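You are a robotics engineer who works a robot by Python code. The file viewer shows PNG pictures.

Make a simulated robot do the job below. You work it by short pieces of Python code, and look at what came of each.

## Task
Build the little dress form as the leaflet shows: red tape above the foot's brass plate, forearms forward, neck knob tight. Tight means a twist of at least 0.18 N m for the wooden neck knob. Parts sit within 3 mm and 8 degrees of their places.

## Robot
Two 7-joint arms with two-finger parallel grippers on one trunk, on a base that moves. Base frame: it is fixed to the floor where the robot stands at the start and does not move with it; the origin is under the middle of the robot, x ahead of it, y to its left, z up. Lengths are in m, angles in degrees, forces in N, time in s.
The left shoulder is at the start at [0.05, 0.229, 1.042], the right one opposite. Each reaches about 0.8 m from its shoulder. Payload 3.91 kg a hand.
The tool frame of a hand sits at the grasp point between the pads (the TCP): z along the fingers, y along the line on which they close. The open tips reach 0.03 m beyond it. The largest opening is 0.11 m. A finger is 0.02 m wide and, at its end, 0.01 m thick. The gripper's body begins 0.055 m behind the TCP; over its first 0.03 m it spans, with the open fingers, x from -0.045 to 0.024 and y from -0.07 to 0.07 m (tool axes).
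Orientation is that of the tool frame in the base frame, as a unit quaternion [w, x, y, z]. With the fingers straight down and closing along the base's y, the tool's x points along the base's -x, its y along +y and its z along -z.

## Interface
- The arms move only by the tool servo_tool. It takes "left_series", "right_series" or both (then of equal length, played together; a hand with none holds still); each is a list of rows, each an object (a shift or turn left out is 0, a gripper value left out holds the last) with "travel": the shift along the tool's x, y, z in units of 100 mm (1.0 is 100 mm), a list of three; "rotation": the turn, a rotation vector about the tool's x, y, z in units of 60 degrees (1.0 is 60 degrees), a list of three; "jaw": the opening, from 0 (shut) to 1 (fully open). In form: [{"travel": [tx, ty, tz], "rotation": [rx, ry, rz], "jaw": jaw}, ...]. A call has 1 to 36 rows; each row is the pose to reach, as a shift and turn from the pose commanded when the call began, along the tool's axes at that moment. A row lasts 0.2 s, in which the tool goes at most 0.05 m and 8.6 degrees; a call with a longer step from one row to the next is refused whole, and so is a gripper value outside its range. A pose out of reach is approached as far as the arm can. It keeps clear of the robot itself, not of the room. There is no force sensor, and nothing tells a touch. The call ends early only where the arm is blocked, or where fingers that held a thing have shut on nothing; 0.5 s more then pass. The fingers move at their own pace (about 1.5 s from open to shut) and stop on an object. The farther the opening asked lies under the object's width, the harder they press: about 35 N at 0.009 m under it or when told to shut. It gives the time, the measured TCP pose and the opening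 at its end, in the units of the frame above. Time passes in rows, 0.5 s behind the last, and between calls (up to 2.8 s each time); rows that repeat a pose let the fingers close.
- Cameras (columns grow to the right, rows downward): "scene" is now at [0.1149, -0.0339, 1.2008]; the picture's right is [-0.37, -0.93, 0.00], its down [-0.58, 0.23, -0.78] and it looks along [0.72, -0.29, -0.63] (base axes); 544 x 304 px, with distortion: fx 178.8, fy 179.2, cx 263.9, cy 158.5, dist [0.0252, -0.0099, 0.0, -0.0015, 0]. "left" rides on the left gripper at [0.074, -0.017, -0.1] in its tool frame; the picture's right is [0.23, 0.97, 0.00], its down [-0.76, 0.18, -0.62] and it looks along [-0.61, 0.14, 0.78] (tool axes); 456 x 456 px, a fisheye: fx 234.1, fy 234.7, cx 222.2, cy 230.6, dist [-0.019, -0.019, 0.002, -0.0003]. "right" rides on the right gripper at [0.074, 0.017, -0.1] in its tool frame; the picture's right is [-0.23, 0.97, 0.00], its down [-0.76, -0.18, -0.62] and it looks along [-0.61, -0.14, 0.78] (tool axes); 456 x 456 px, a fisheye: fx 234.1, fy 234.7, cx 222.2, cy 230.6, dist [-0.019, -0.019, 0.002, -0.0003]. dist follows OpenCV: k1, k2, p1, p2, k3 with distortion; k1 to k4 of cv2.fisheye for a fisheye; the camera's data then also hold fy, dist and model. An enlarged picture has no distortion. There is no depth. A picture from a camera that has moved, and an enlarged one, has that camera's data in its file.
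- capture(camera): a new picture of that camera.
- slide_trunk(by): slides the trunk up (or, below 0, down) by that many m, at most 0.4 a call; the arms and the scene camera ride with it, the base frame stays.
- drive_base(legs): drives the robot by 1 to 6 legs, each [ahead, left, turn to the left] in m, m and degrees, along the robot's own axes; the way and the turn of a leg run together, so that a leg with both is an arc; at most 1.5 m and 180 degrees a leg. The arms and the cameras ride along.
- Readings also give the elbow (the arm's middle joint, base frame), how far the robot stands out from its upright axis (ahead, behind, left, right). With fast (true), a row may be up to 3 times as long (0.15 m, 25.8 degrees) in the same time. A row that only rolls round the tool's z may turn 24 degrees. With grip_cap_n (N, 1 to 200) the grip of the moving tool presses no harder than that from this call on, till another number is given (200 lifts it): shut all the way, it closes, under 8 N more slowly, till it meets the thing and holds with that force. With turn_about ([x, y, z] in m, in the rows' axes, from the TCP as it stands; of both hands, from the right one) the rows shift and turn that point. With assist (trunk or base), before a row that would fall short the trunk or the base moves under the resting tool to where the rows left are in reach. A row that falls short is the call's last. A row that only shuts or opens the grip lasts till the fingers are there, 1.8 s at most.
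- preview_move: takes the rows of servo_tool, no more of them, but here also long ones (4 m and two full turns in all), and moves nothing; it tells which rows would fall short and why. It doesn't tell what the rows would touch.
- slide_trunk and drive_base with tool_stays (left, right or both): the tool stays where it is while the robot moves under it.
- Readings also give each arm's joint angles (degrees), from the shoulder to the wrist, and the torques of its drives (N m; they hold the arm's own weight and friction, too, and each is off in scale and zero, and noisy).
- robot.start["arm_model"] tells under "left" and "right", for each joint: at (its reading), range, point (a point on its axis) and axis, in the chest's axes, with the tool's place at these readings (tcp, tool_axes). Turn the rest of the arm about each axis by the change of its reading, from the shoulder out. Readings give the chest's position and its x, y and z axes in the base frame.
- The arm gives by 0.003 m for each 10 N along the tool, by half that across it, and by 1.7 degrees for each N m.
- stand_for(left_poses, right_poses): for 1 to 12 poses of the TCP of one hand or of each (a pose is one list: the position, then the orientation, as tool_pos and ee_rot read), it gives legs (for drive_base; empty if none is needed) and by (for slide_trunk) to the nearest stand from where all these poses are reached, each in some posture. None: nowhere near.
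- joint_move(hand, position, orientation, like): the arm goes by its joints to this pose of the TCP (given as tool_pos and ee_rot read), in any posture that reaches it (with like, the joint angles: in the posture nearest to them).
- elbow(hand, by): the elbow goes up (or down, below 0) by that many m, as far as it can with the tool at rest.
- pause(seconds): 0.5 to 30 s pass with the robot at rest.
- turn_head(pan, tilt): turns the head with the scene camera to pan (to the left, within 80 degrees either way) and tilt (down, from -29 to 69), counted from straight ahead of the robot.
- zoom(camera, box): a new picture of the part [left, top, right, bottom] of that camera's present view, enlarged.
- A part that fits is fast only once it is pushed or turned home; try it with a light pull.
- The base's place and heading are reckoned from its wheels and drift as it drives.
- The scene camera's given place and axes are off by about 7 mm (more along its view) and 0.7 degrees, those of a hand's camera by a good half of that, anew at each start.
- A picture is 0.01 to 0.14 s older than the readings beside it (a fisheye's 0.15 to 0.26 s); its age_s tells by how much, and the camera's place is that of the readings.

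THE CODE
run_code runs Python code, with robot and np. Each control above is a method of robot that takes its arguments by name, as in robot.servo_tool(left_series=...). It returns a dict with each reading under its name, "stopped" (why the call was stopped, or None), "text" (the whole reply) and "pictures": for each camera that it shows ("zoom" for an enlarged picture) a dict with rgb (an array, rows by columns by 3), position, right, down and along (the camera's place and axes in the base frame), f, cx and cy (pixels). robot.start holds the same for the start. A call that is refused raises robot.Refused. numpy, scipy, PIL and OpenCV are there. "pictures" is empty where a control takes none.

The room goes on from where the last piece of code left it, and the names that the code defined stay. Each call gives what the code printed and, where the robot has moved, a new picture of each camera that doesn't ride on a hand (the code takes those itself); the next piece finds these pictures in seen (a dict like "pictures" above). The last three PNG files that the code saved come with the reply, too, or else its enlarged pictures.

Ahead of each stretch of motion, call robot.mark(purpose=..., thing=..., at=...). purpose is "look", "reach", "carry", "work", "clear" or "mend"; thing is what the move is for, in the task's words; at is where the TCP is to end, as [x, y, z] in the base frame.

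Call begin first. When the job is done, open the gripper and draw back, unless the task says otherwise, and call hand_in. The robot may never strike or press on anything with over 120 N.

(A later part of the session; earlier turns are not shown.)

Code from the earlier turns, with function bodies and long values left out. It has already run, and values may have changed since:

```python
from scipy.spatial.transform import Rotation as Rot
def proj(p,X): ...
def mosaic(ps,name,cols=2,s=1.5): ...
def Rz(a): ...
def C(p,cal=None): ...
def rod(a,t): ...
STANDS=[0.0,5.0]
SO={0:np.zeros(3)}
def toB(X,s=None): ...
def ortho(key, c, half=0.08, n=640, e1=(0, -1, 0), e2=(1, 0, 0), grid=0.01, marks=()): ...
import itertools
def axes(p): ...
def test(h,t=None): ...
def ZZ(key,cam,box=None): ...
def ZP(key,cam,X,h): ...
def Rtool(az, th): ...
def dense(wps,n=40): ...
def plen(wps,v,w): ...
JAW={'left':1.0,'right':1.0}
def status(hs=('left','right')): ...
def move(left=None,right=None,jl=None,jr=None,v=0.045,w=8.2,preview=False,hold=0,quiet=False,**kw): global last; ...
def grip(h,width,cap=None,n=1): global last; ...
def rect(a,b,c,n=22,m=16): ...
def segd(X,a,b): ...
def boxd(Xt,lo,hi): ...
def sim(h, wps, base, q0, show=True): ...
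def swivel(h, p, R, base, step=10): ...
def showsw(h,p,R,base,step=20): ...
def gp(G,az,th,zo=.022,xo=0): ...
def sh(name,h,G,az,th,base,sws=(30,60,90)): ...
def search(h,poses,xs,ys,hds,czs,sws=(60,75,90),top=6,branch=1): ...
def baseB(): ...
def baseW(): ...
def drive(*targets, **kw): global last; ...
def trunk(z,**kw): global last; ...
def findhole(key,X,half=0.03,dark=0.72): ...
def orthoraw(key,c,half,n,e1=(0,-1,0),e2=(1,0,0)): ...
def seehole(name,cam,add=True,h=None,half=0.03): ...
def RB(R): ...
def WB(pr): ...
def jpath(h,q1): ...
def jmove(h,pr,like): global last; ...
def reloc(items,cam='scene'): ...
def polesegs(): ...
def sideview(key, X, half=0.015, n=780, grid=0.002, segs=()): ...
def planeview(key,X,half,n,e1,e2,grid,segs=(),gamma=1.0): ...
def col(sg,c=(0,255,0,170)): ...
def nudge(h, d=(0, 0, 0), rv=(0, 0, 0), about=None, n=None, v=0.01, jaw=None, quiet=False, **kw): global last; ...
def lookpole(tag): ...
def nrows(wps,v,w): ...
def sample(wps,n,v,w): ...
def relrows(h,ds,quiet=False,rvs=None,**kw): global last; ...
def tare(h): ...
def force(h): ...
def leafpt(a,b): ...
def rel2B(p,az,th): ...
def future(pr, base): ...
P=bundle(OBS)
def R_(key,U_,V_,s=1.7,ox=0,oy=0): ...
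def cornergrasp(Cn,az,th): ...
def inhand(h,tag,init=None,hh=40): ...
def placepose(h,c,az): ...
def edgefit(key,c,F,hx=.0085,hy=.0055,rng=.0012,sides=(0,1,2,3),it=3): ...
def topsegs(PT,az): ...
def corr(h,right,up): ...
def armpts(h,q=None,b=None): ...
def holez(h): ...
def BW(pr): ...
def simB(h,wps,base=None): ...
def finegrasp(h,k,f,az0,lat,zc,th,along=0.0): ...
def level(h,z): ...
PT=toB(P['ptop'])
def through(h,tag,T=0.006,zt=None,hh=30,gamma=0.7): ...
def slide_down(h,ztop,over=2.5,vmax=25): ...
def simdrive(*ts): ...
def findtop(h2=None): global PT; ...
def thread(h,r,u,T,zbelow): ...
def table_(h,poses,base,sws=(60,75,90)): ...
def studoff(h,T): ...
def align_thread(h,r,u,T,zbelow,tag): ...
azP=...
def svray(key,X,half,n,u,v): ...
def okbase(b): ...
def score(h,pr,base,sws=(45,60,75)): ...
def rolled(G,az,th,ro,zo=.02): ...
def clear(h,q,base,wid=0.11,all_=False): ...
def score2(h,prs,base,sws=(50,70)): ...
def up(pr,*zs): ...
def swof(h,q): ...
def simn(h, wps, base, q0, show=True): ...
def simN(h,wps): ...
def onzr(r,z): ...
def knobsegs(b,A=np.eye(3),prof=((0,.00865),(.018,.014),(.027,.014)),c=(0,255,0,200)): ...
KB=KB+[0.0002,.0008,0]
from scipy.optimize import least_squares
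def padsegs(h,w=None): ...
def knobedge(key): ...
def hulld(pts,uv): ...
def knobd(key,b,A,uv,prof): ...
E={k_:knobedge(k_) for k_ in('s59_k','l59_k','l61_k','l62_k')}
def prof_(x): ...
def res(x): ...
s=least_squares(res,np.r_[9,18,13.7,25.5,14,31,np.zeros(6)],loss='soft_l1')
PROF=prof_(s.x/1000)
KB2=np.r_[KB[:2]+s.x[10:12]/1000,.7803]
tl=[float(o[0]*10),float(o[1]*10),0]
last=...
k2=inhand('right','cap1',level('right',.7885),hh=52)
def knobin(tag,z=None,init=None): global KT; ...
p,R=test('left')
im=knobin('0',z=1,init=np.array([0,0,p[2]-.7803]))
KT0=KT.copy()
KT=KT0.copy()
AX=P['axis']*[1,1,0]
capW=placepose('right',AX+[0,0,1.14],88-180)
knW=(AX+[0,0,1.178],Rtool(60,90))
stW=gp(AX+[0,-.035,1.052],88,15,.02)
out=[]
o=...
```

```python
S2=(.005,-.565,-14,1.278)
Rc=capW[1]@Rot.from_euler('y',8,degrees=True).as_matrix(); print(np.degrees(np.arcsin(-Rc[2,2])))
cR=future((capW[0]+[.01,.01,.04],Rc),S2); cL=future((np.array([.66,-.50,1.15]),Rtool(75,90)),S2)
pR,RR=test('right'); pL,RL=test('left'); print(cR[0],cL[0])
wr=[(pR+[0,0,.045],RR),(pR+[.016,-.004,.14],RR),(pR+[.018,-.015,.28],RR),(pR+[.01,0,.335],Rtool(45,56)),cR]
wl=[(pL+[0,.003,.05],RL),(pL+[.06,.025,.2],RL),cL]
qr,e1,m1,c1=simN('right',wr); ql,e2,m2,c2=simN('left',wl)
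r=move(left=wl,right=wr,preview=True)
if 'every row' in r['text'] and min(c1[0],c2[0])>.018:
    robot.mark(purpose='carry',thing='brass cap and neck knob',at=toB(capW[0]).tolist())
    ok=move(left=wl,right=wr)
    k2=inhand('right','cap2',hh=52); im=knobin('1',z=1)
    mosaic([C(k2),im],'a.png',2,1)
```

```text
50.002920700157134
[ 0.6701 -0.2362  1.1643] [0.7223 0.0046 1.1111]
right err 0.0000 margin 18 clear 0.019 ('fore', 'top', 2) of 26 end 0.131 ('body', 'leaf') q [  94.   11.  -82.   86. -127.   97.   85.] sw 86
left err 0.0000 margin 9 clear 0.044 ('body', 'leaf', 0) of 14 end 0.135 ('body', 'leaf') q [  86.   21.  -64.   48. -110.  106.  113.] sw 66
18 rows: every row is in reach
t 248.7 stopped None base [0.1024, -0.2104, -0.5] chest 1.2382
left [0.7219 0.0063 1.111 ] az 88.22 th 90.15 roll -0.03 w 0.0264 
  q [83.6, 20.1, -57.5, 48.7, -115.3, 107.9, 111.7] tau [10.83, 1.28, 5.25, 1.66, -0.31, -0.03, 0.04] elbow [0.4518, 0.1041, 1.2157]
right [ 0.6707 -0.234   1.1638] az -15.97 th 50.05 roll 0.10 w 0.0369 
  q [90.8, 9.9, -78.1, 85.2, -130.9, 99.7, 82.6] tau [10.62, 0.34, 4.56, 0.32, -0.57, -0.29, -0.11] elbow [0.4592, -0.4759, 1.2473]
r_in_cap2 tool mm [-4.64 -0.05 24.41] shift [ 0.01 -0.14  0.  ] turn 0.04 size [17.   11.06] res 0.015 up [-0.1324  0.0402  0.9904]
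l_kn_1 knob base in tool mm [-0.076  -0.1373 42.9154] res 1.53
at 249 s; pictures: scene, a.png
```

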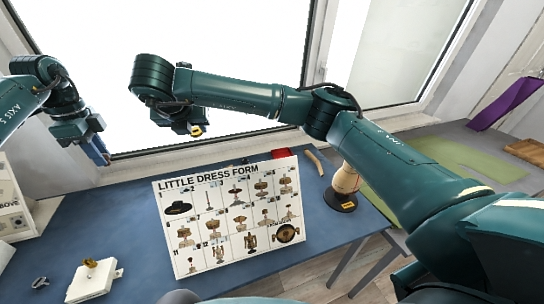

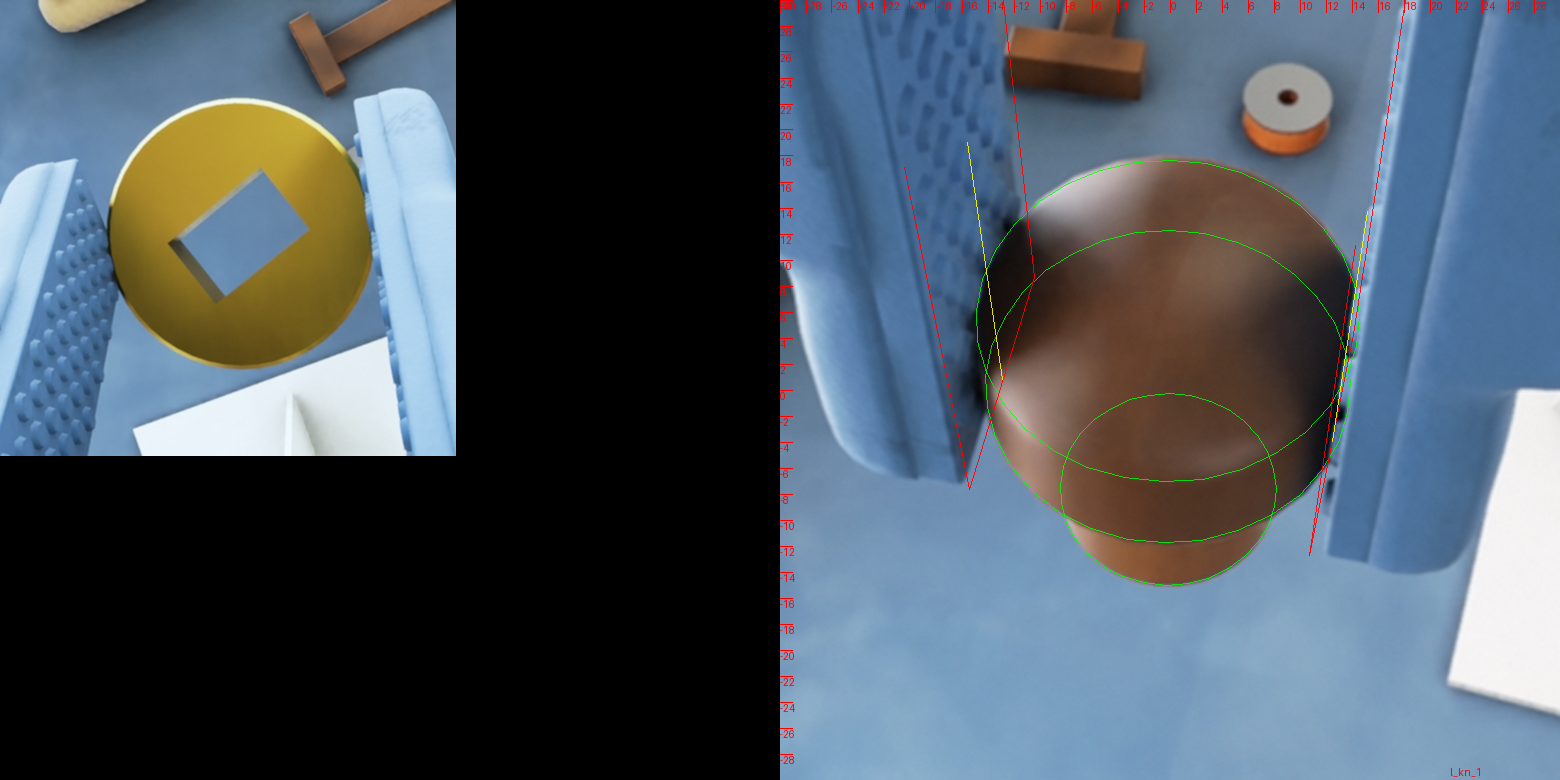

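```python
HA1=toB(P['hookA']); st1=max(SO)
ZP('r63_hA','right',HA1,16); ZP('l63_hA','left',HA1,18); ZZ('r63','right'); ZZ('l63','left'); ZP('r63_A','right',toB([.885,-.27,.79]),60)
ZP('s63_cap','scene',holez('right'),10); capside=sideview('s63_cap',holez('right'),.025,700,.002)
trunk(S2[3])
if simdrive(S2)>.05:
    drive(S2[:3])
    ims=findtop('right'); ZZ('r64','right'); ZZ('l64','left')
    mosaic(ims,'a.png',2,1); mosaic([C('r64'),C('l64'),capside],'b.png',3,1)
```

```text
trunk None [0.1026, -0.2112, 1.2759]
left (np.float64(0.1582265256151743), 'body', 'leaf')
right (np.float64(0.0922588559134842), 'body', 'top')
[[ -0.062  -0.358 -14.55 ]] None -> [  0.0061  -0.5581 -14.3501   1.2777]
at 254 s; pictures: scene, a.png
```

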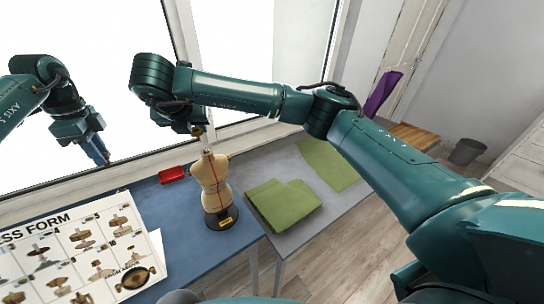

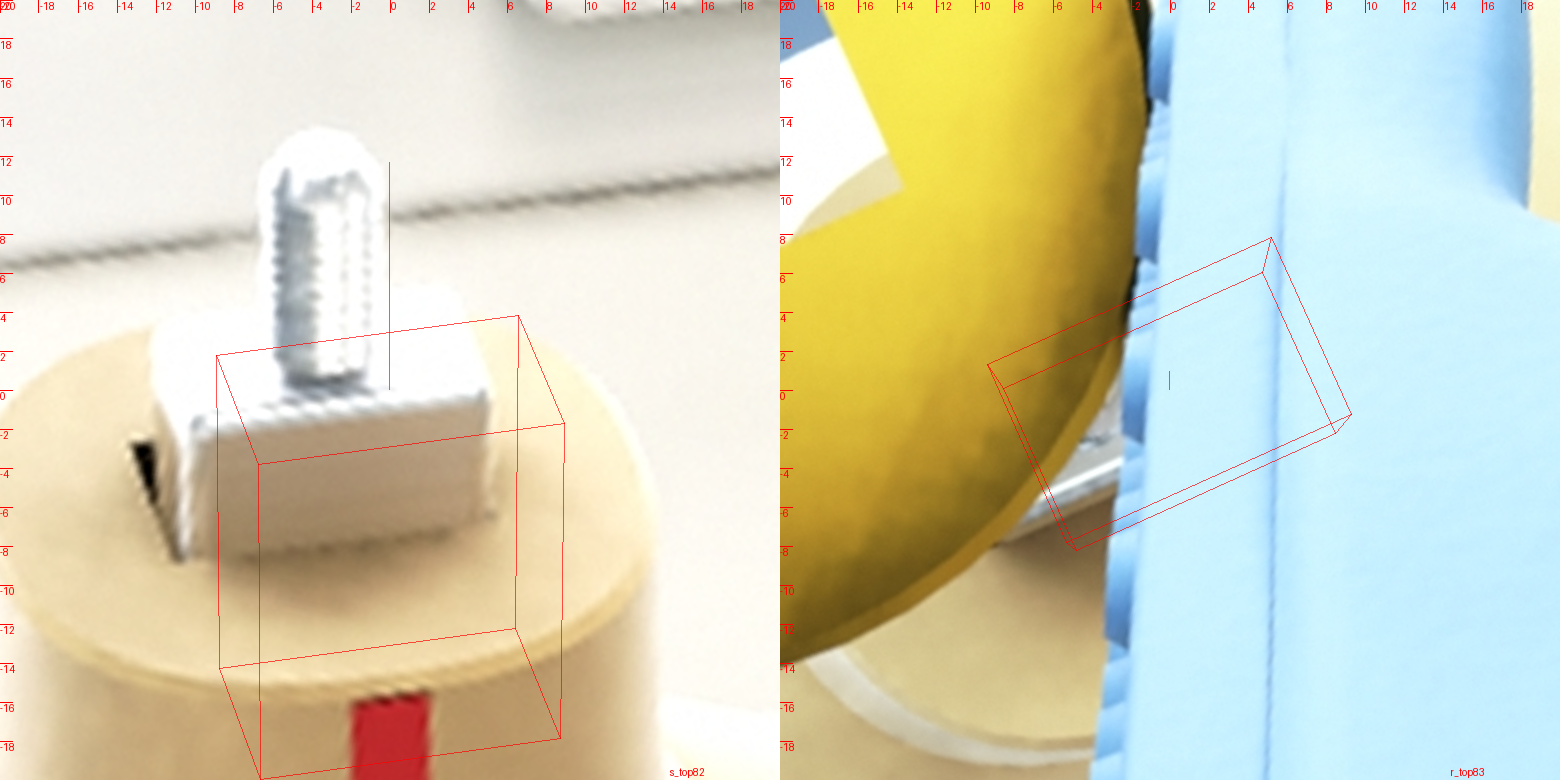

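```python
def setstand(XB,XW,th=None):
    th=SO[max(SO)][2] if th is None else np.radians(th); t=np.array(XW)[:2]-rod([0,0,1],th)[:2,:2]@np.array(XB)[:2]; SO[len(STANDS)-1]=np.r_[t,th]; print('stand',SO[len(STANDS)-1],baseW())
X=onzr(svray('s_top82',PT,.02,780,326,374),1.115); print(X-PT); setstand(X,P['axis']); PT=X.copy(); PT[2]=1.1147
T=.008
hov=placepose('right',PT+[0,0,T+.017],azP-180)
simN('right',[hov])
ok=move(right=[hov],v=.03)
k=inhand('right','cap3',hh=52); r_,u_,s_=studoff('right',T); mosaic(through('right','cap3',T,hh=36),'a.png',2,1)
ZP('s_c3','scene',PT+[0,0,.015],12); mosaic([sideview('s_c3',PT+[0,0,.015],.03,700,.002),capside],'b.png',2,1)
```

```text
[0.0018 0.0029 0.0003]
stand [-0.001  -0.0117  0.0183] [  0.0036  -0.5614 -14.3501   1.2777]
right err 0.0000 margin 16 clear 0.065 ('body', 'top', 3) of 3 end 0.065 ('body', 'top') q [  89.   13.  -80.   85. -124.   97.   82.] sw 82
t 254.6 stopped None base [-0.0046, -0.551, -15.4] chest 1.2777
right [ 0.5306 -0.7319  1.1626] az -30.58 th 57.93 roll -0.14 w 0.0369 
  q [86.8, 12.9, -77.2, 85.2, -126.4, 98.1, 81.1] tau [10.55, -0.72, 4.53, 0.21, -0.47, -0.14, -0.08] elbow [0.2665, -0.9134, 1.2638]
r_in_cap3 tool mm [-4.59 -0.1  24.45] shift [-0.01  0.08  0.  ] turn 0.06 size [16.99 11.02] res 0.015 up [-0.0021 -0.001   1.    ]
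stud score 3.20 right -0.05 up -1.40 r 2.00 gap 16.8
hole top [ 0.5385 -0.7363  1.1395] gap 16.8 mm az -93.02 up [-0.0021 -0.001   1.    ]
at 255 s; pictures: scene, a.png, b.png
```

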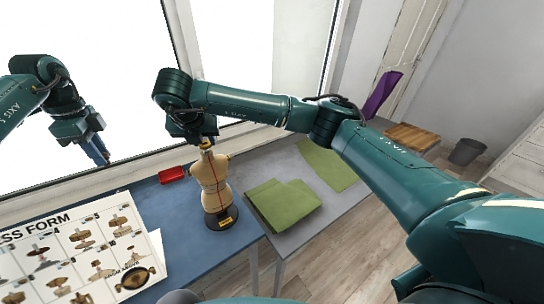

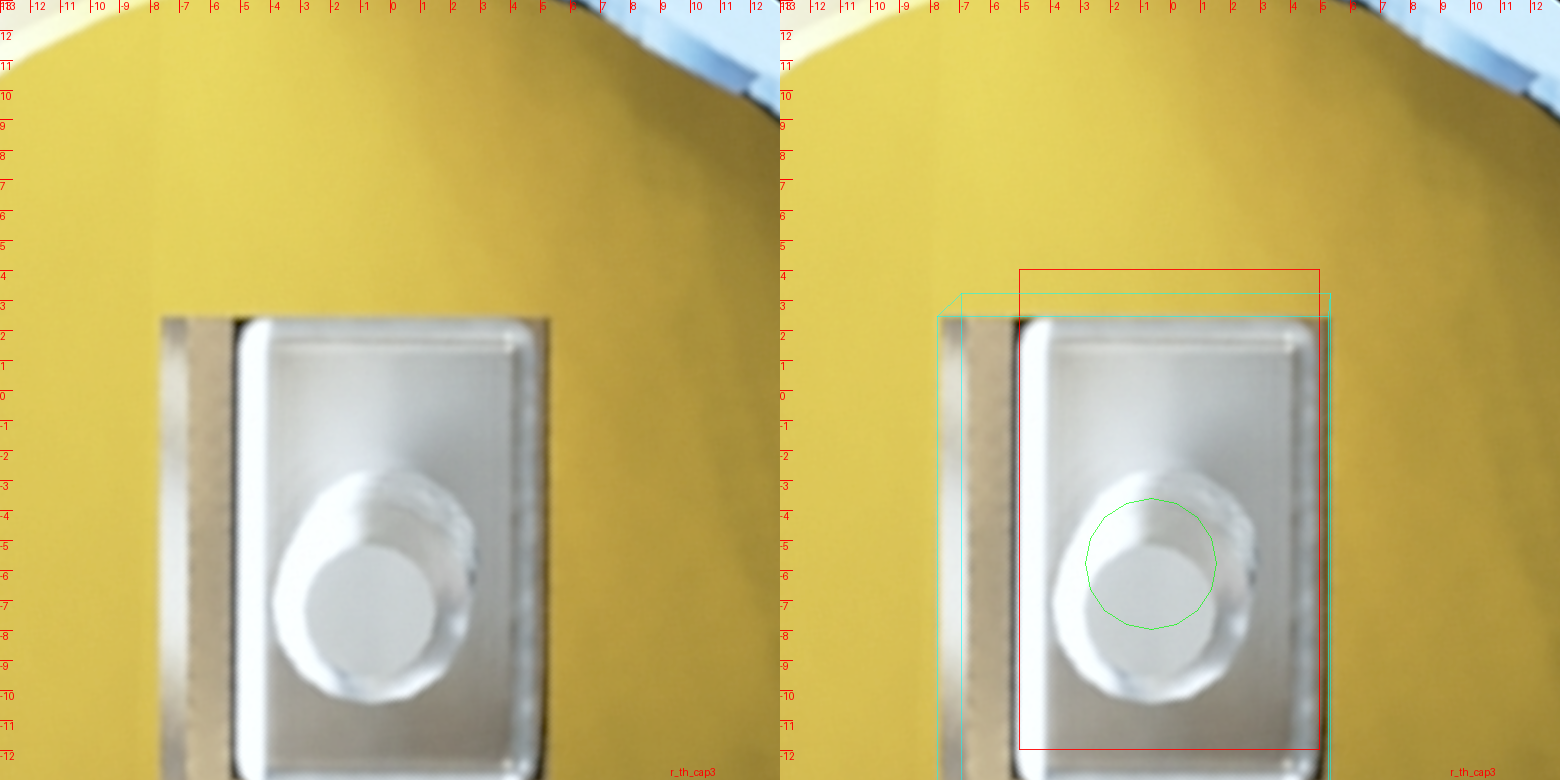

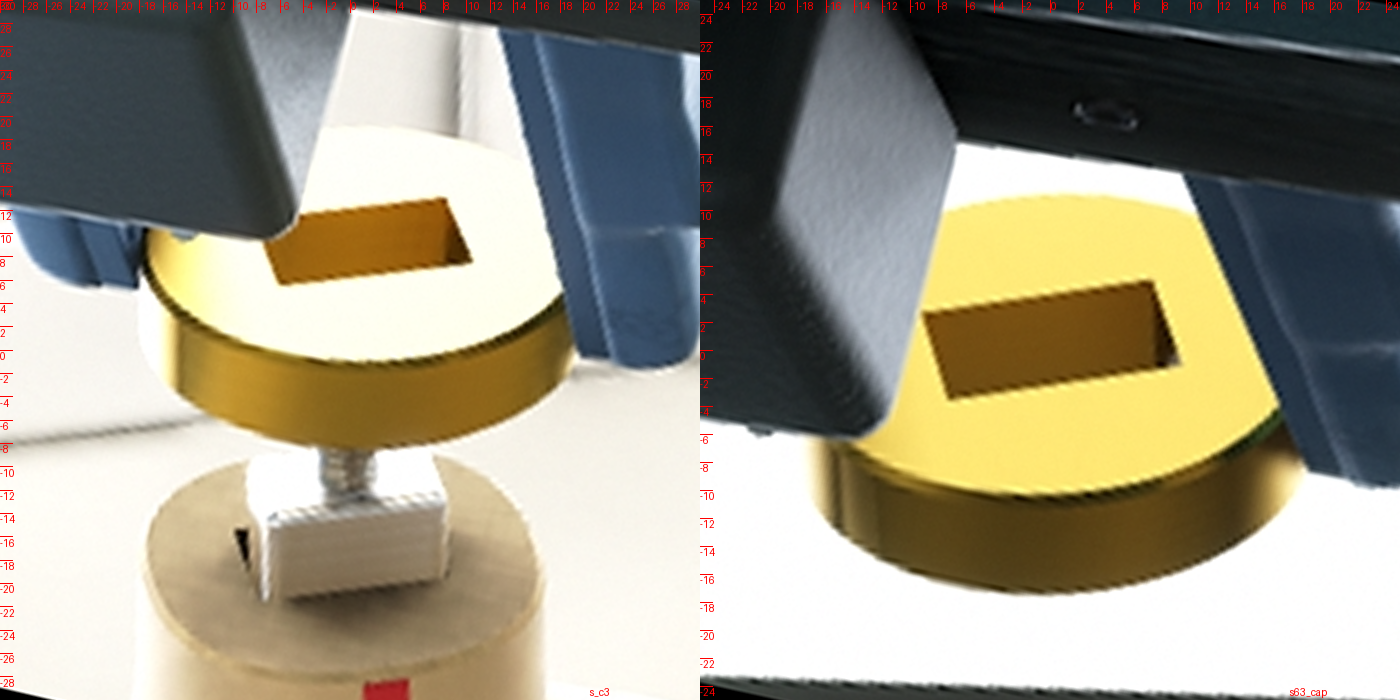

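```python
robot.mark(purpose='carry',thing='brass cap',at=placepose('right',PT*[1,1,0]+[0,0,1.116],azP-180)[0].tolist())
d=corr('right',r_,u_); L=14
relrows('right',[d+[0,0,-L*t] for t in(.3,.7,.97,1)],quiet=True); tare('right')
r_,u_,s_=studoff('right',T); ims=through('right','cap4',T,hh=36)
if s_>1.8 and max(abs(r_),abs(u_))<.75:
    d=corr('right',r_,u_); L=(holez('right')[2]-1.1156)*1000
    relrows('right',[d+[0,0,-z] for z in(1.5,4.5,L-2,L+2)]); force('right'); print(holez('right'))
ZP('s_c4','scene',PT+[0,0,.005],12); k=inhand('right','cap5',hh=52)
mosaic([ims[1],sideview('s_c4',PT,.03,780,.002),C(k)],'a.png',2,1)
```

```text
stud score 6.67 right 0.45 up 0.55 r 2.00 gap 3.0
hole top [ 0.5389 -0.7332  1.1257] gap 3.0 mm az -92.98 up [-0.0012 -0.0008  1.    ]
t 256.9 stopped None base [-0.0046, -0.551, -15.4] chest 1.2768
right [ 0.5306 -0.7303  1.14  ] az -30.58 th 57.87 roll -0.17 w 0.0369 
  q [84.6, 13.1, -78.8, 85.7, -128.3, 96.3, 82.3] tau [8.74, -0.27, 3.37, 0.62, -0.19, -0.18, 0.03] elbow [0.2632, -0.9141, 1.2548]
  moved mm [-0.4 -1.5 -8.8]
  pushes with [-1.  -0.2 -2.5]
[ 0.5386 -0.7348  1.1169]
r_in_cap5 tool mm [-4.61 -0.1  24.43] shift [-0.01 -0.02  0.  ] turn -0.13 size [16.86 10.88] res 0.009 up [-0.0033 -0.0008  1.    ]
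at 257 s; pictures: scene, a.png
```

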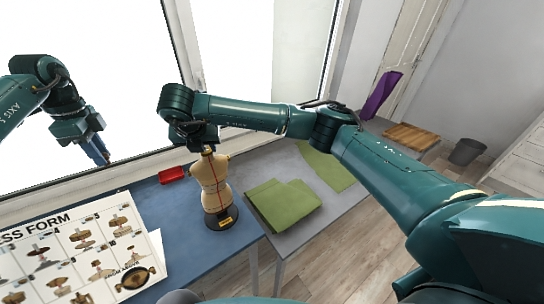

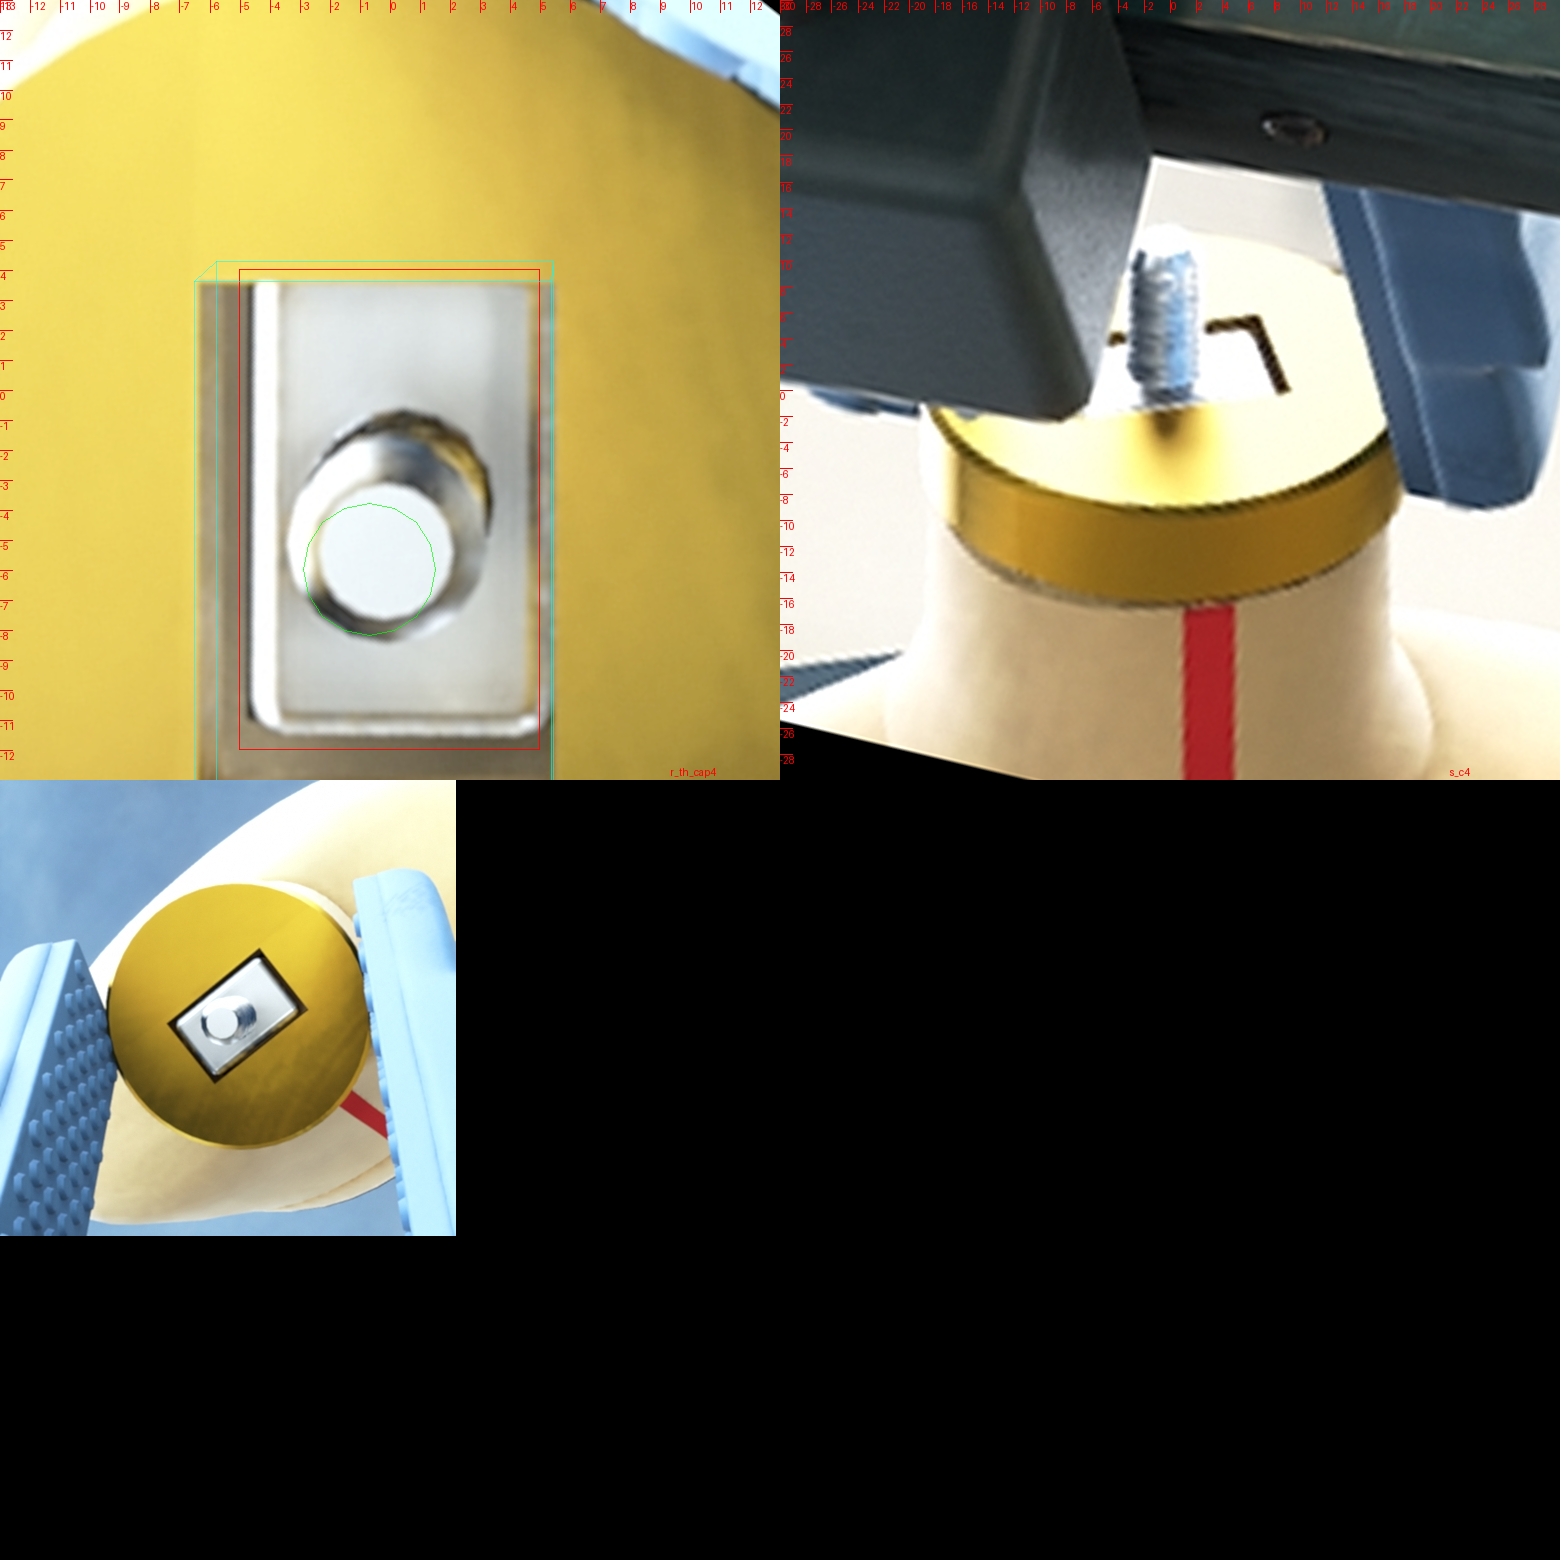

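```python
PT[:2]=[.5384,-.7348]; setstand(PT,P['axis'])
A0=PT*[1,1,0]
pR,RR=test('right')
obs=(A0-.135*Rz(60)[:,0]+[0,0,1.075],Rtool(60,10))
wr=[(pR+[-.008,.002,.035],RR),(pR+[-.06,-.05,.03],Rtool(10,42)),obs]
hk=(A0+[0,0,1.1282+.007+KT[2]],Rtool(100,90))
wl=[(hk[0]+[.04,.07,.002],Rtool(92,90)),hk]
simN('right',wr); q,e,m,c=simN('left',wl)
r=move(left=wl,right=wr,preview=True)
if 'every row' in r['text']:
    robot.mark(purpose='clear',thing='brass cap',at=obs[0].tolist())
    grip('right',.054)
    robot.mark(purpose='carry',thing='neck knob',at=hk[0].tolist())
    ok=move(left=wl,right=wr,jr=.085)
def studsegs(c=(255,0,0,200)):
    return knobsegs(A0,prof=((1.1282,.002),(1.1272,.003),(1.116,.019)),c=c)
def lookknob(tag,half=.026,n=660,kn=True):
    p,R=test('left'); X=A0+[0,0,1.13]; ims=[]; sg=studsegs()+(knobsegs(p+R@KT,R@np.diag([1,-1,-1.]),prof=PROF[:3]) if kn else [])
    for cam,h in(('scene',11),('right',36),('left',50)):
        key=cam[0]+'_k'+tag; ZP(key,cam,X,h); ims.append(sideview(key,X,half,n,.002,sg))
    return ims
mosaic(lookknob('1'),'a.png',3,1)
```

```text
stand [-0.0007 -0.0115  0.0183] [  0.0033  -0.5621 -14.3501   1.2768]
right err 0.0000 margin 16 clear 0.058 ('body', 'top', 0) of 20 end 0.125 ('body', 'top') q [ 46.  49. -54.  82. -37.  51. -86.] sw 72
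left err 0.0000 margin 6 clear 0.085 ('body', 'top', 12) of 12 end 0.085 ('body', 'top') q [  92.  -10.  -65.   36. -110.  106.  159.] sw 67
16 rows: every row is in reach
t 257.4 stopped None base [-0.0046, -0.551, -15.4] chest 1.2769
right [ 0.5298 -0.7298  1.1366] az -30.52 th 57.84 roll -0.06 w 0.0539 
  q [84.4, 13.1, -79.0, 85.9, -128.5, 96.1, 82.5] tau [10.08, -0.08, 4.43, 0.76, -0.44, -0.2, -0.04] elbow [0.2631, -0.9133, 1.2516]
t 261.0 stopped None base [-0.0046, -0.551, -15.4] chest 1.2785
left [ 0.5385 -0.735   1.1781] az 100.09 th 89.96 roll 0.13 w 0.0264 
  q [91.4, -10.3, -65.0, 36.5, -109.7, 105.5, 159.8] tau [10.66, 0.74, 4.4, 0.54, -0.27, 0.01, 0.02] elbow [0.3722, -0.4934, 1.292]
right [ 0.4716 -0.8528  1.0757] az 60.19 th 9.87 roll -0.34 w 0.0862 
  q [43.9, 47.9, -50.1, 81.3, -39.6, 52.5, -84.9] tau [8.45, 4.07, 4.24, 3.23, 0.6, -0.2, 0.02] elbow [0.0801, -1.0373, 1.1272]
at 261 s; pictures: scene, a.png
```

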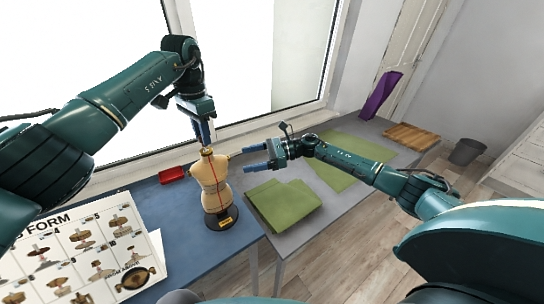

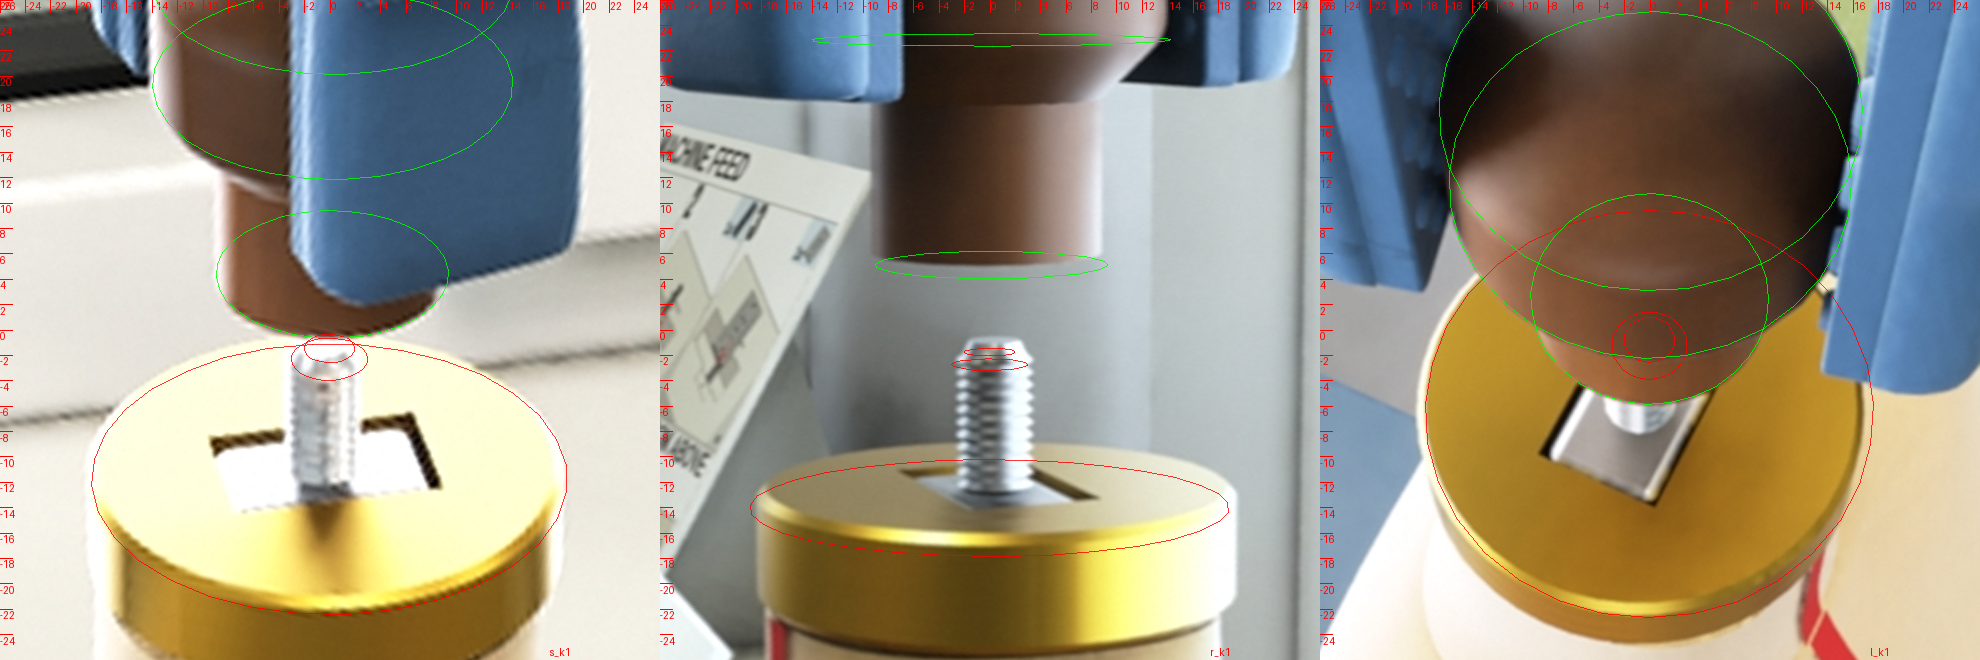

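```python
tare('left'); d=np.array([.75,.25,0])
relrows('left',[d+[0,0,-z] for z in(3,6,9,11)]); force('left')
p,R=test('left'); print('knob base',p+R@KT)
mosaic(lookknob('2'),'a.png',3,1)
```

```text
t 262.2 stopped None base [-0.0046, -0.551, -15.4] chest 1.2785
left [ 0.5382 -0.7357  1.1684] az 100.02 th 90.01 roll 0.20 w 0.0264 
  q [90.3, -10.1, -65.4, 36.9, -110.0, 104.6, 159.9] tau [10.28, 1.53, 4.21, 1.19, -0.33, 0.11, 0.1] elbow [0.3762, -0.4935, 1.2874]
  moved mm [-0.3 -0.8 -9.7]
  pushes with [-0.2  0.6 -0.2]
knob base [ 0.5383 -0.7358  1.1255]
at 262 s; pictures: scene, a.png
```

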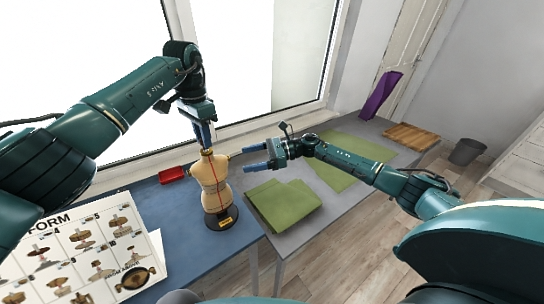

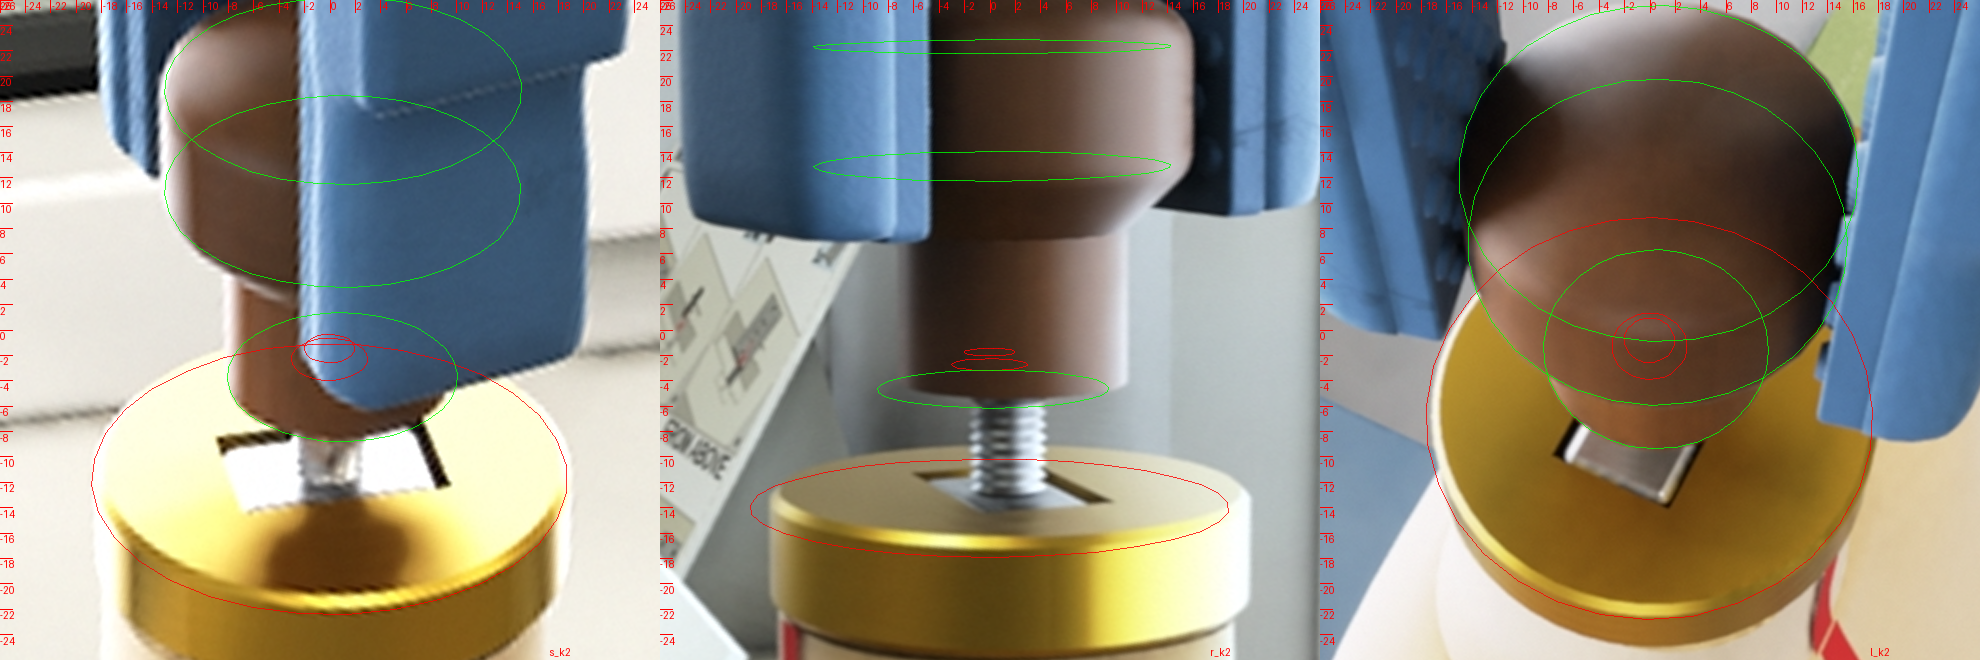

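```python
d=np.array([-.35,.9,0])
relrows('left',[d+[0,0,-z] for z in(2,4.5,6.5)]); force('left')
p,R=test('left'); print('knob base',p+R@KT)
mosaic(lookknob('3'),'a.png',3,1)
```

```text
t 263.1 stopped None base [-0.0046, -0.551, -15.4] chest 1.2786
left [ 0.5377 -0.7339  1.1639] az 100.17 th 89.97 roll 0.22 w 0.0264 
  q [89.5, -9.4, -65.6, 38.4, -110.1, 104.5, 160.5] tau [8.61, 1.62, 3.78, 0.58, -0.34, -0.03, 0.12] elbow [0.3785, -0.4917, 1.2831]
  moved mm [-0.5  1.9 -4.5]
  pushes with [ 0.4  0.2 -3.5]
knob base [ 0.5377 -0.7339  1.121 ]
at 263 s; pictures: scene, a.png
```

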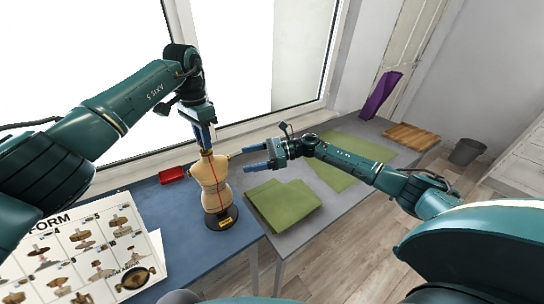

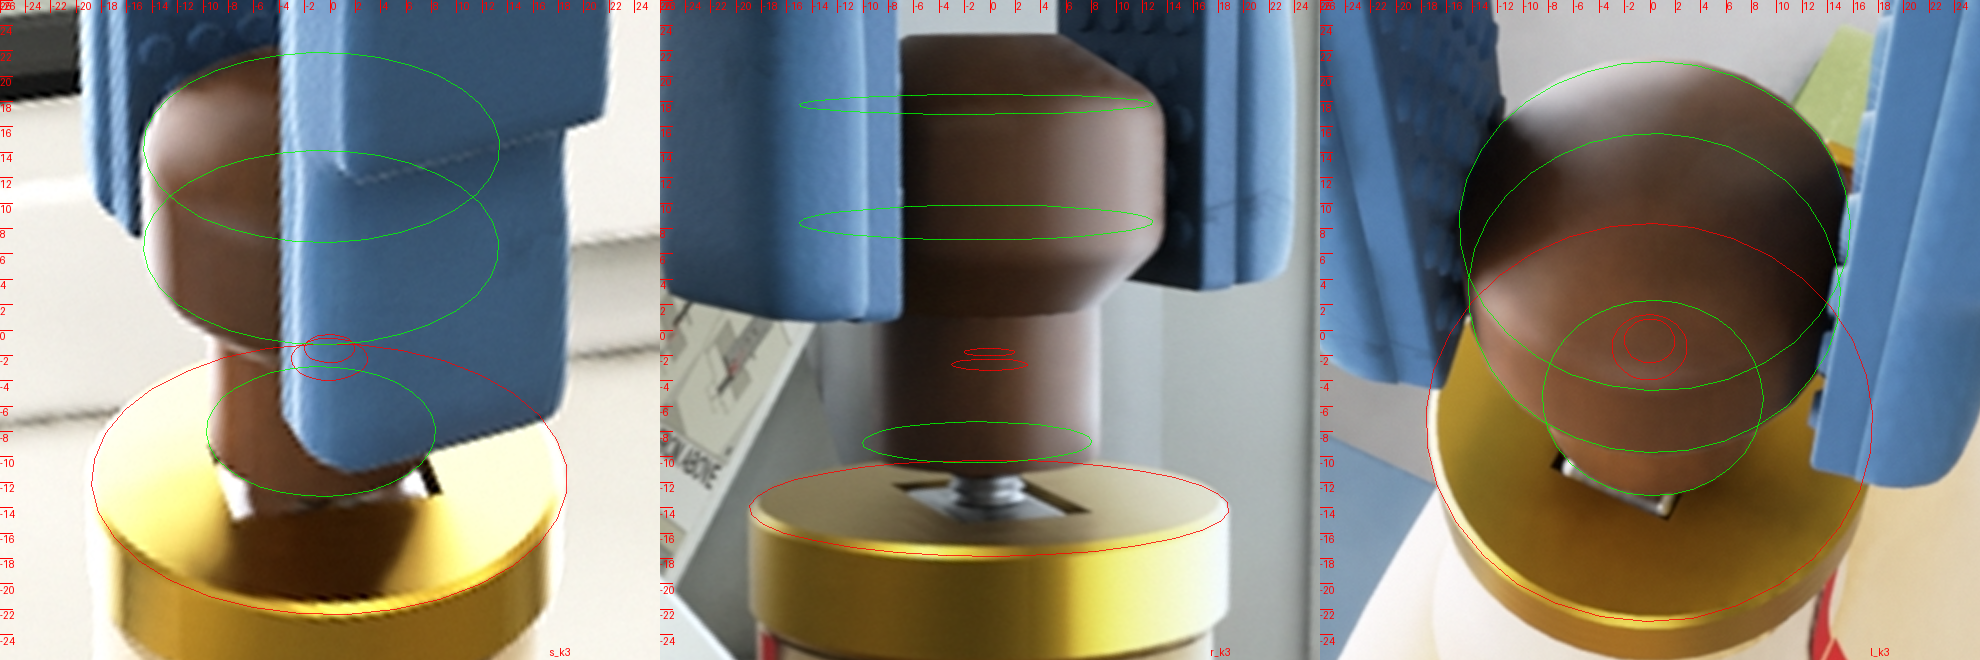

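```python
def gapview(tag):
    X=A0+[0,0,1.119]; key='r_gap'+tag; ZP(key,'right',X,24); return sideview(key,X,.015,750,.001)
def footview(tag):
    X=toB(np.mean([P[n] for n in('F1','F2','F3','F4')],0)); key='s_foot'+tag; ZP(key,'scene',X,14); return ortho(key,X,.04,750,grid=.01)
def roll(deg,step=23.5,dz=0,**kw):
    global last
    n=int(np.ceil(abs(deg)/step)); rows=[{'rotation':[0,0,float(deg*(i+1)/n/60)],'travel':[0,0,float(dz*(i+1)/n/100)]} for i in range(n)]
    last=robot.servo_tool(left_series=rows,**kw); status(['left']); force('left')
g0=gapview('0'); f0=footview('0')
robot.mark(purpose='work',thing='neck knob',at=test('left')[0].tolist())
roll(318)
g1=gapview('1'); f1=footview('1'); mosaic([g0,g1,f0,f1],'a.png',2,1)
```

```text
t 266.4 stopped None base [-0.0046, -0.551, -15.4] chest 1.2756
left [ 0.5374 -0.7341  1.1622] az 141.96 th 90.07 roll -0.07 w 0.0264 
  q [94.1, -8.1, -78.1, 37.9, -96.4, 100.1, -156.8] tau [9.78, 1.12, 3.98, -0.61, -0.27, 0.08, -0.01] elbow [0.3783, -0.4841, 1.3003]
  pushes with [ 0.7  0.8 -1.9]
at 266 s; pictures: scene, a.png
```

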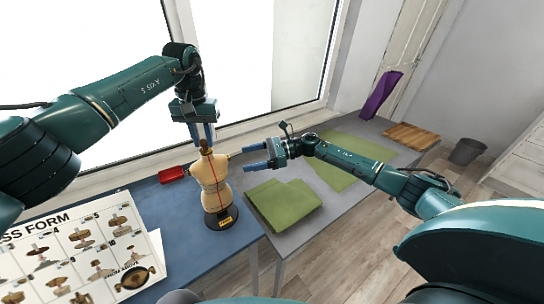

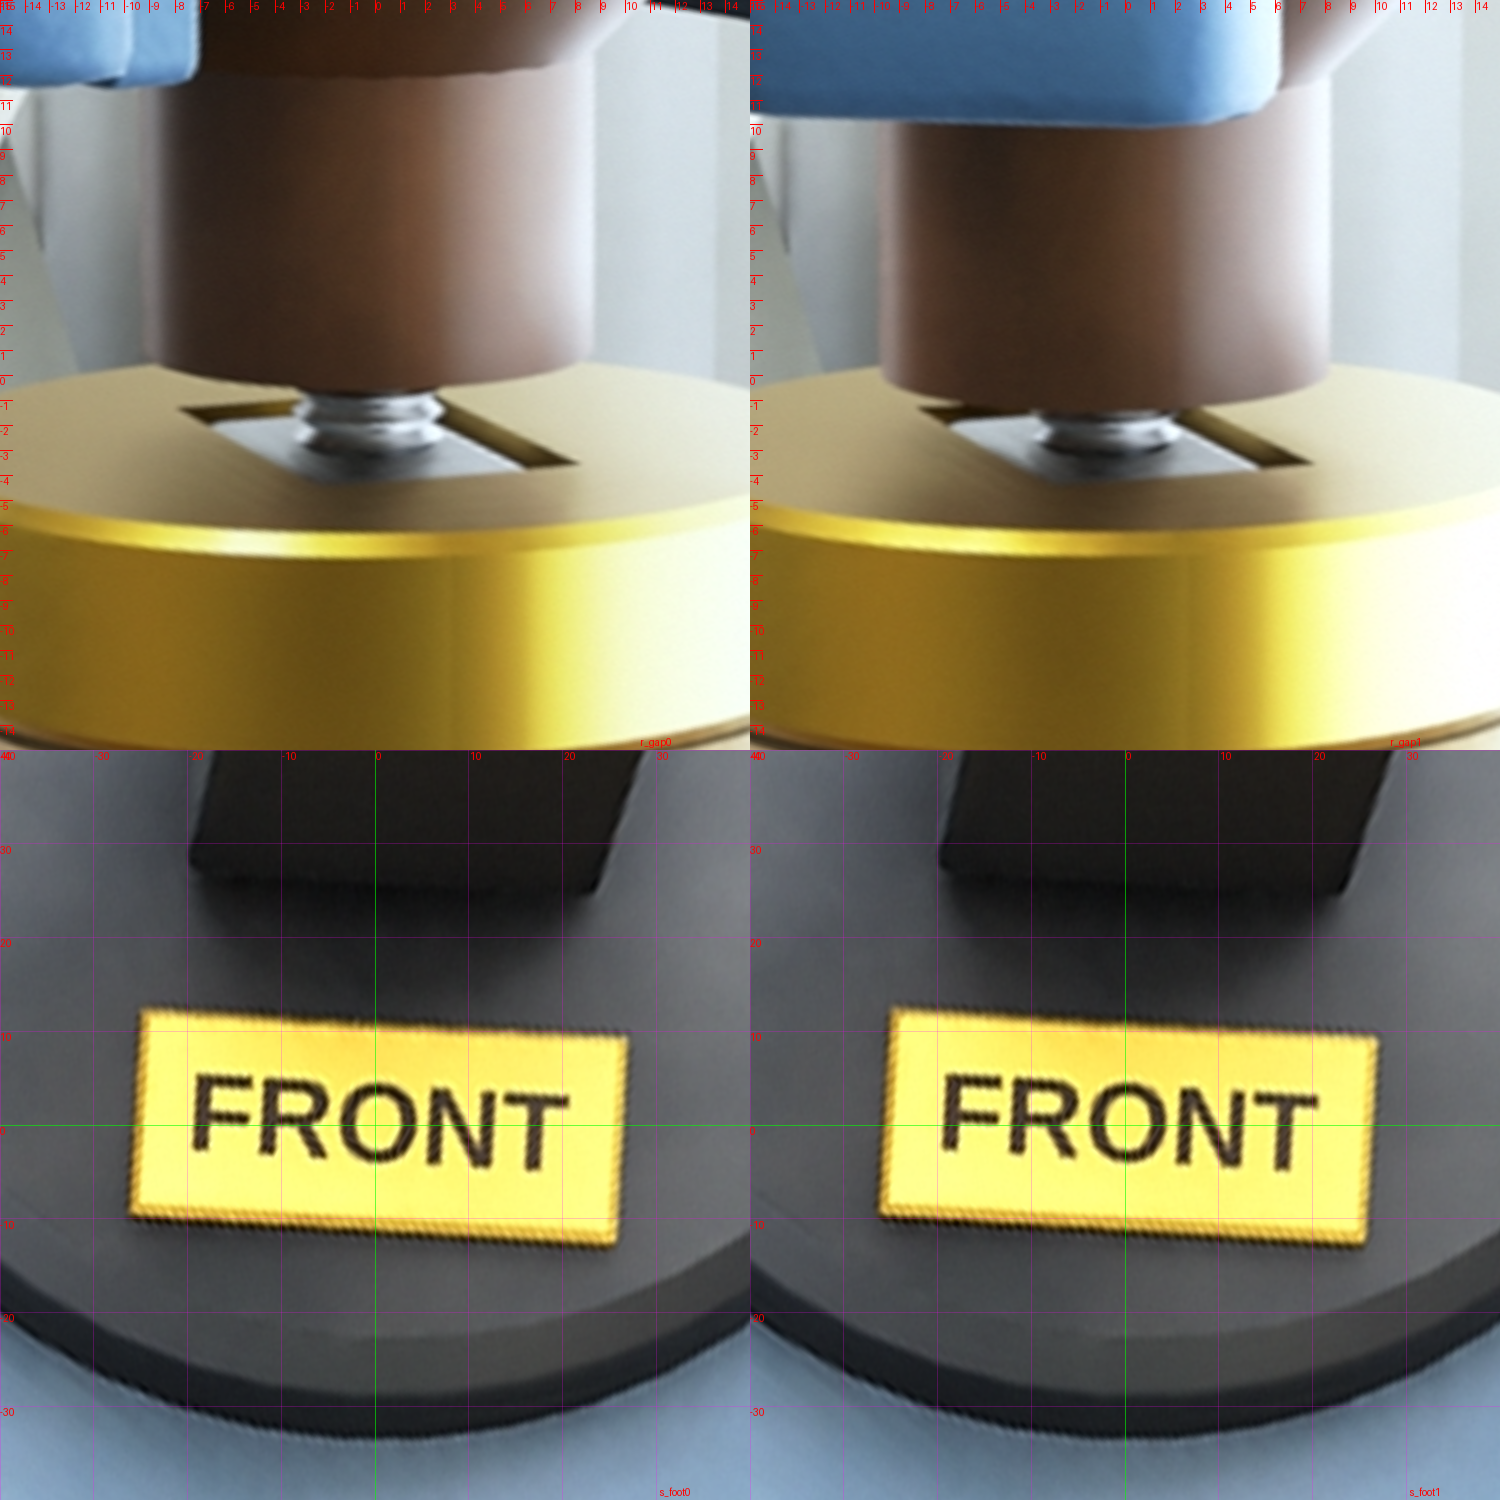

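```python
def stroke(back,fwd,follow=True,**kw):
    global last
    rows=[{'jaw':.037/.11}]; n=int(np.ceil(back/23.5))
    rows+=[{'rotation':[0,0,-back*(i+1)/n/60]} for i in range(n)]
    rows+=[{'rotation':[0,0,-back/60],'jaw':0}]; n=int(np.ceil(fwd/23.5))
    rows+=[{'rotation':[0,0,(-back+fwd*(i+1)/n)/60],'travel':[0,0,fwd*(i+1)/n/360/100*follow]} for i in range(n)]
    last=robot.servo_tool(left_series=rows,**kw); status(['left']); force('left')
follow=True
try: stroke(322,322)
except robot.Refused as e:
    print(e); follow=False; stroke(322,322,False)
g2=gapview('2'); ims=[g2]
if not last['stopped'] and abs(last['left_joint torques'][6])<.15:
    stroke(322,322,follow); ims+=[gapview('3')]
mosaic(ims+[footview('3')],'a.png',2,1)
```

```text
t 274.1 stopped None base [-0.0046, -0.551, -15.4] chest 1.2775
left [ 0.5377 -0.7335  1.1607] az 141.81 th 90.11 roll -0.04 w 0.0263 
  q [94.0, -7.9, -79.2, 38.3, -95.6, 99.4, -156.7] tau [10.78, 1.09, 4.86, -0.62, -0.28, -0.04, 0.0] elbow [0.3789, -0.4832, 1.3044]
  pushes with [0.9 0.2 0.5]
t 281.6 stopped None base [-0.0046, -0.551, -15.4] chest 1.2777
left [ 0.5389 -0.7325  1.1594] az 141.91 th 90.05 roll -0.02 w 0.0264 
  q [93.7, -7.7, -78.8, 38.7, -96.0, 99.5, -156.5] tau [10.77, 0.81, 4.4, -1.04, -0.31, 0.05, 0.0] elbow [0.3817, -0.4825, 1.3008]
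  pushes with [ 1.   0.6 -0.1]
at 282 s; pictures: scene, a.png
```

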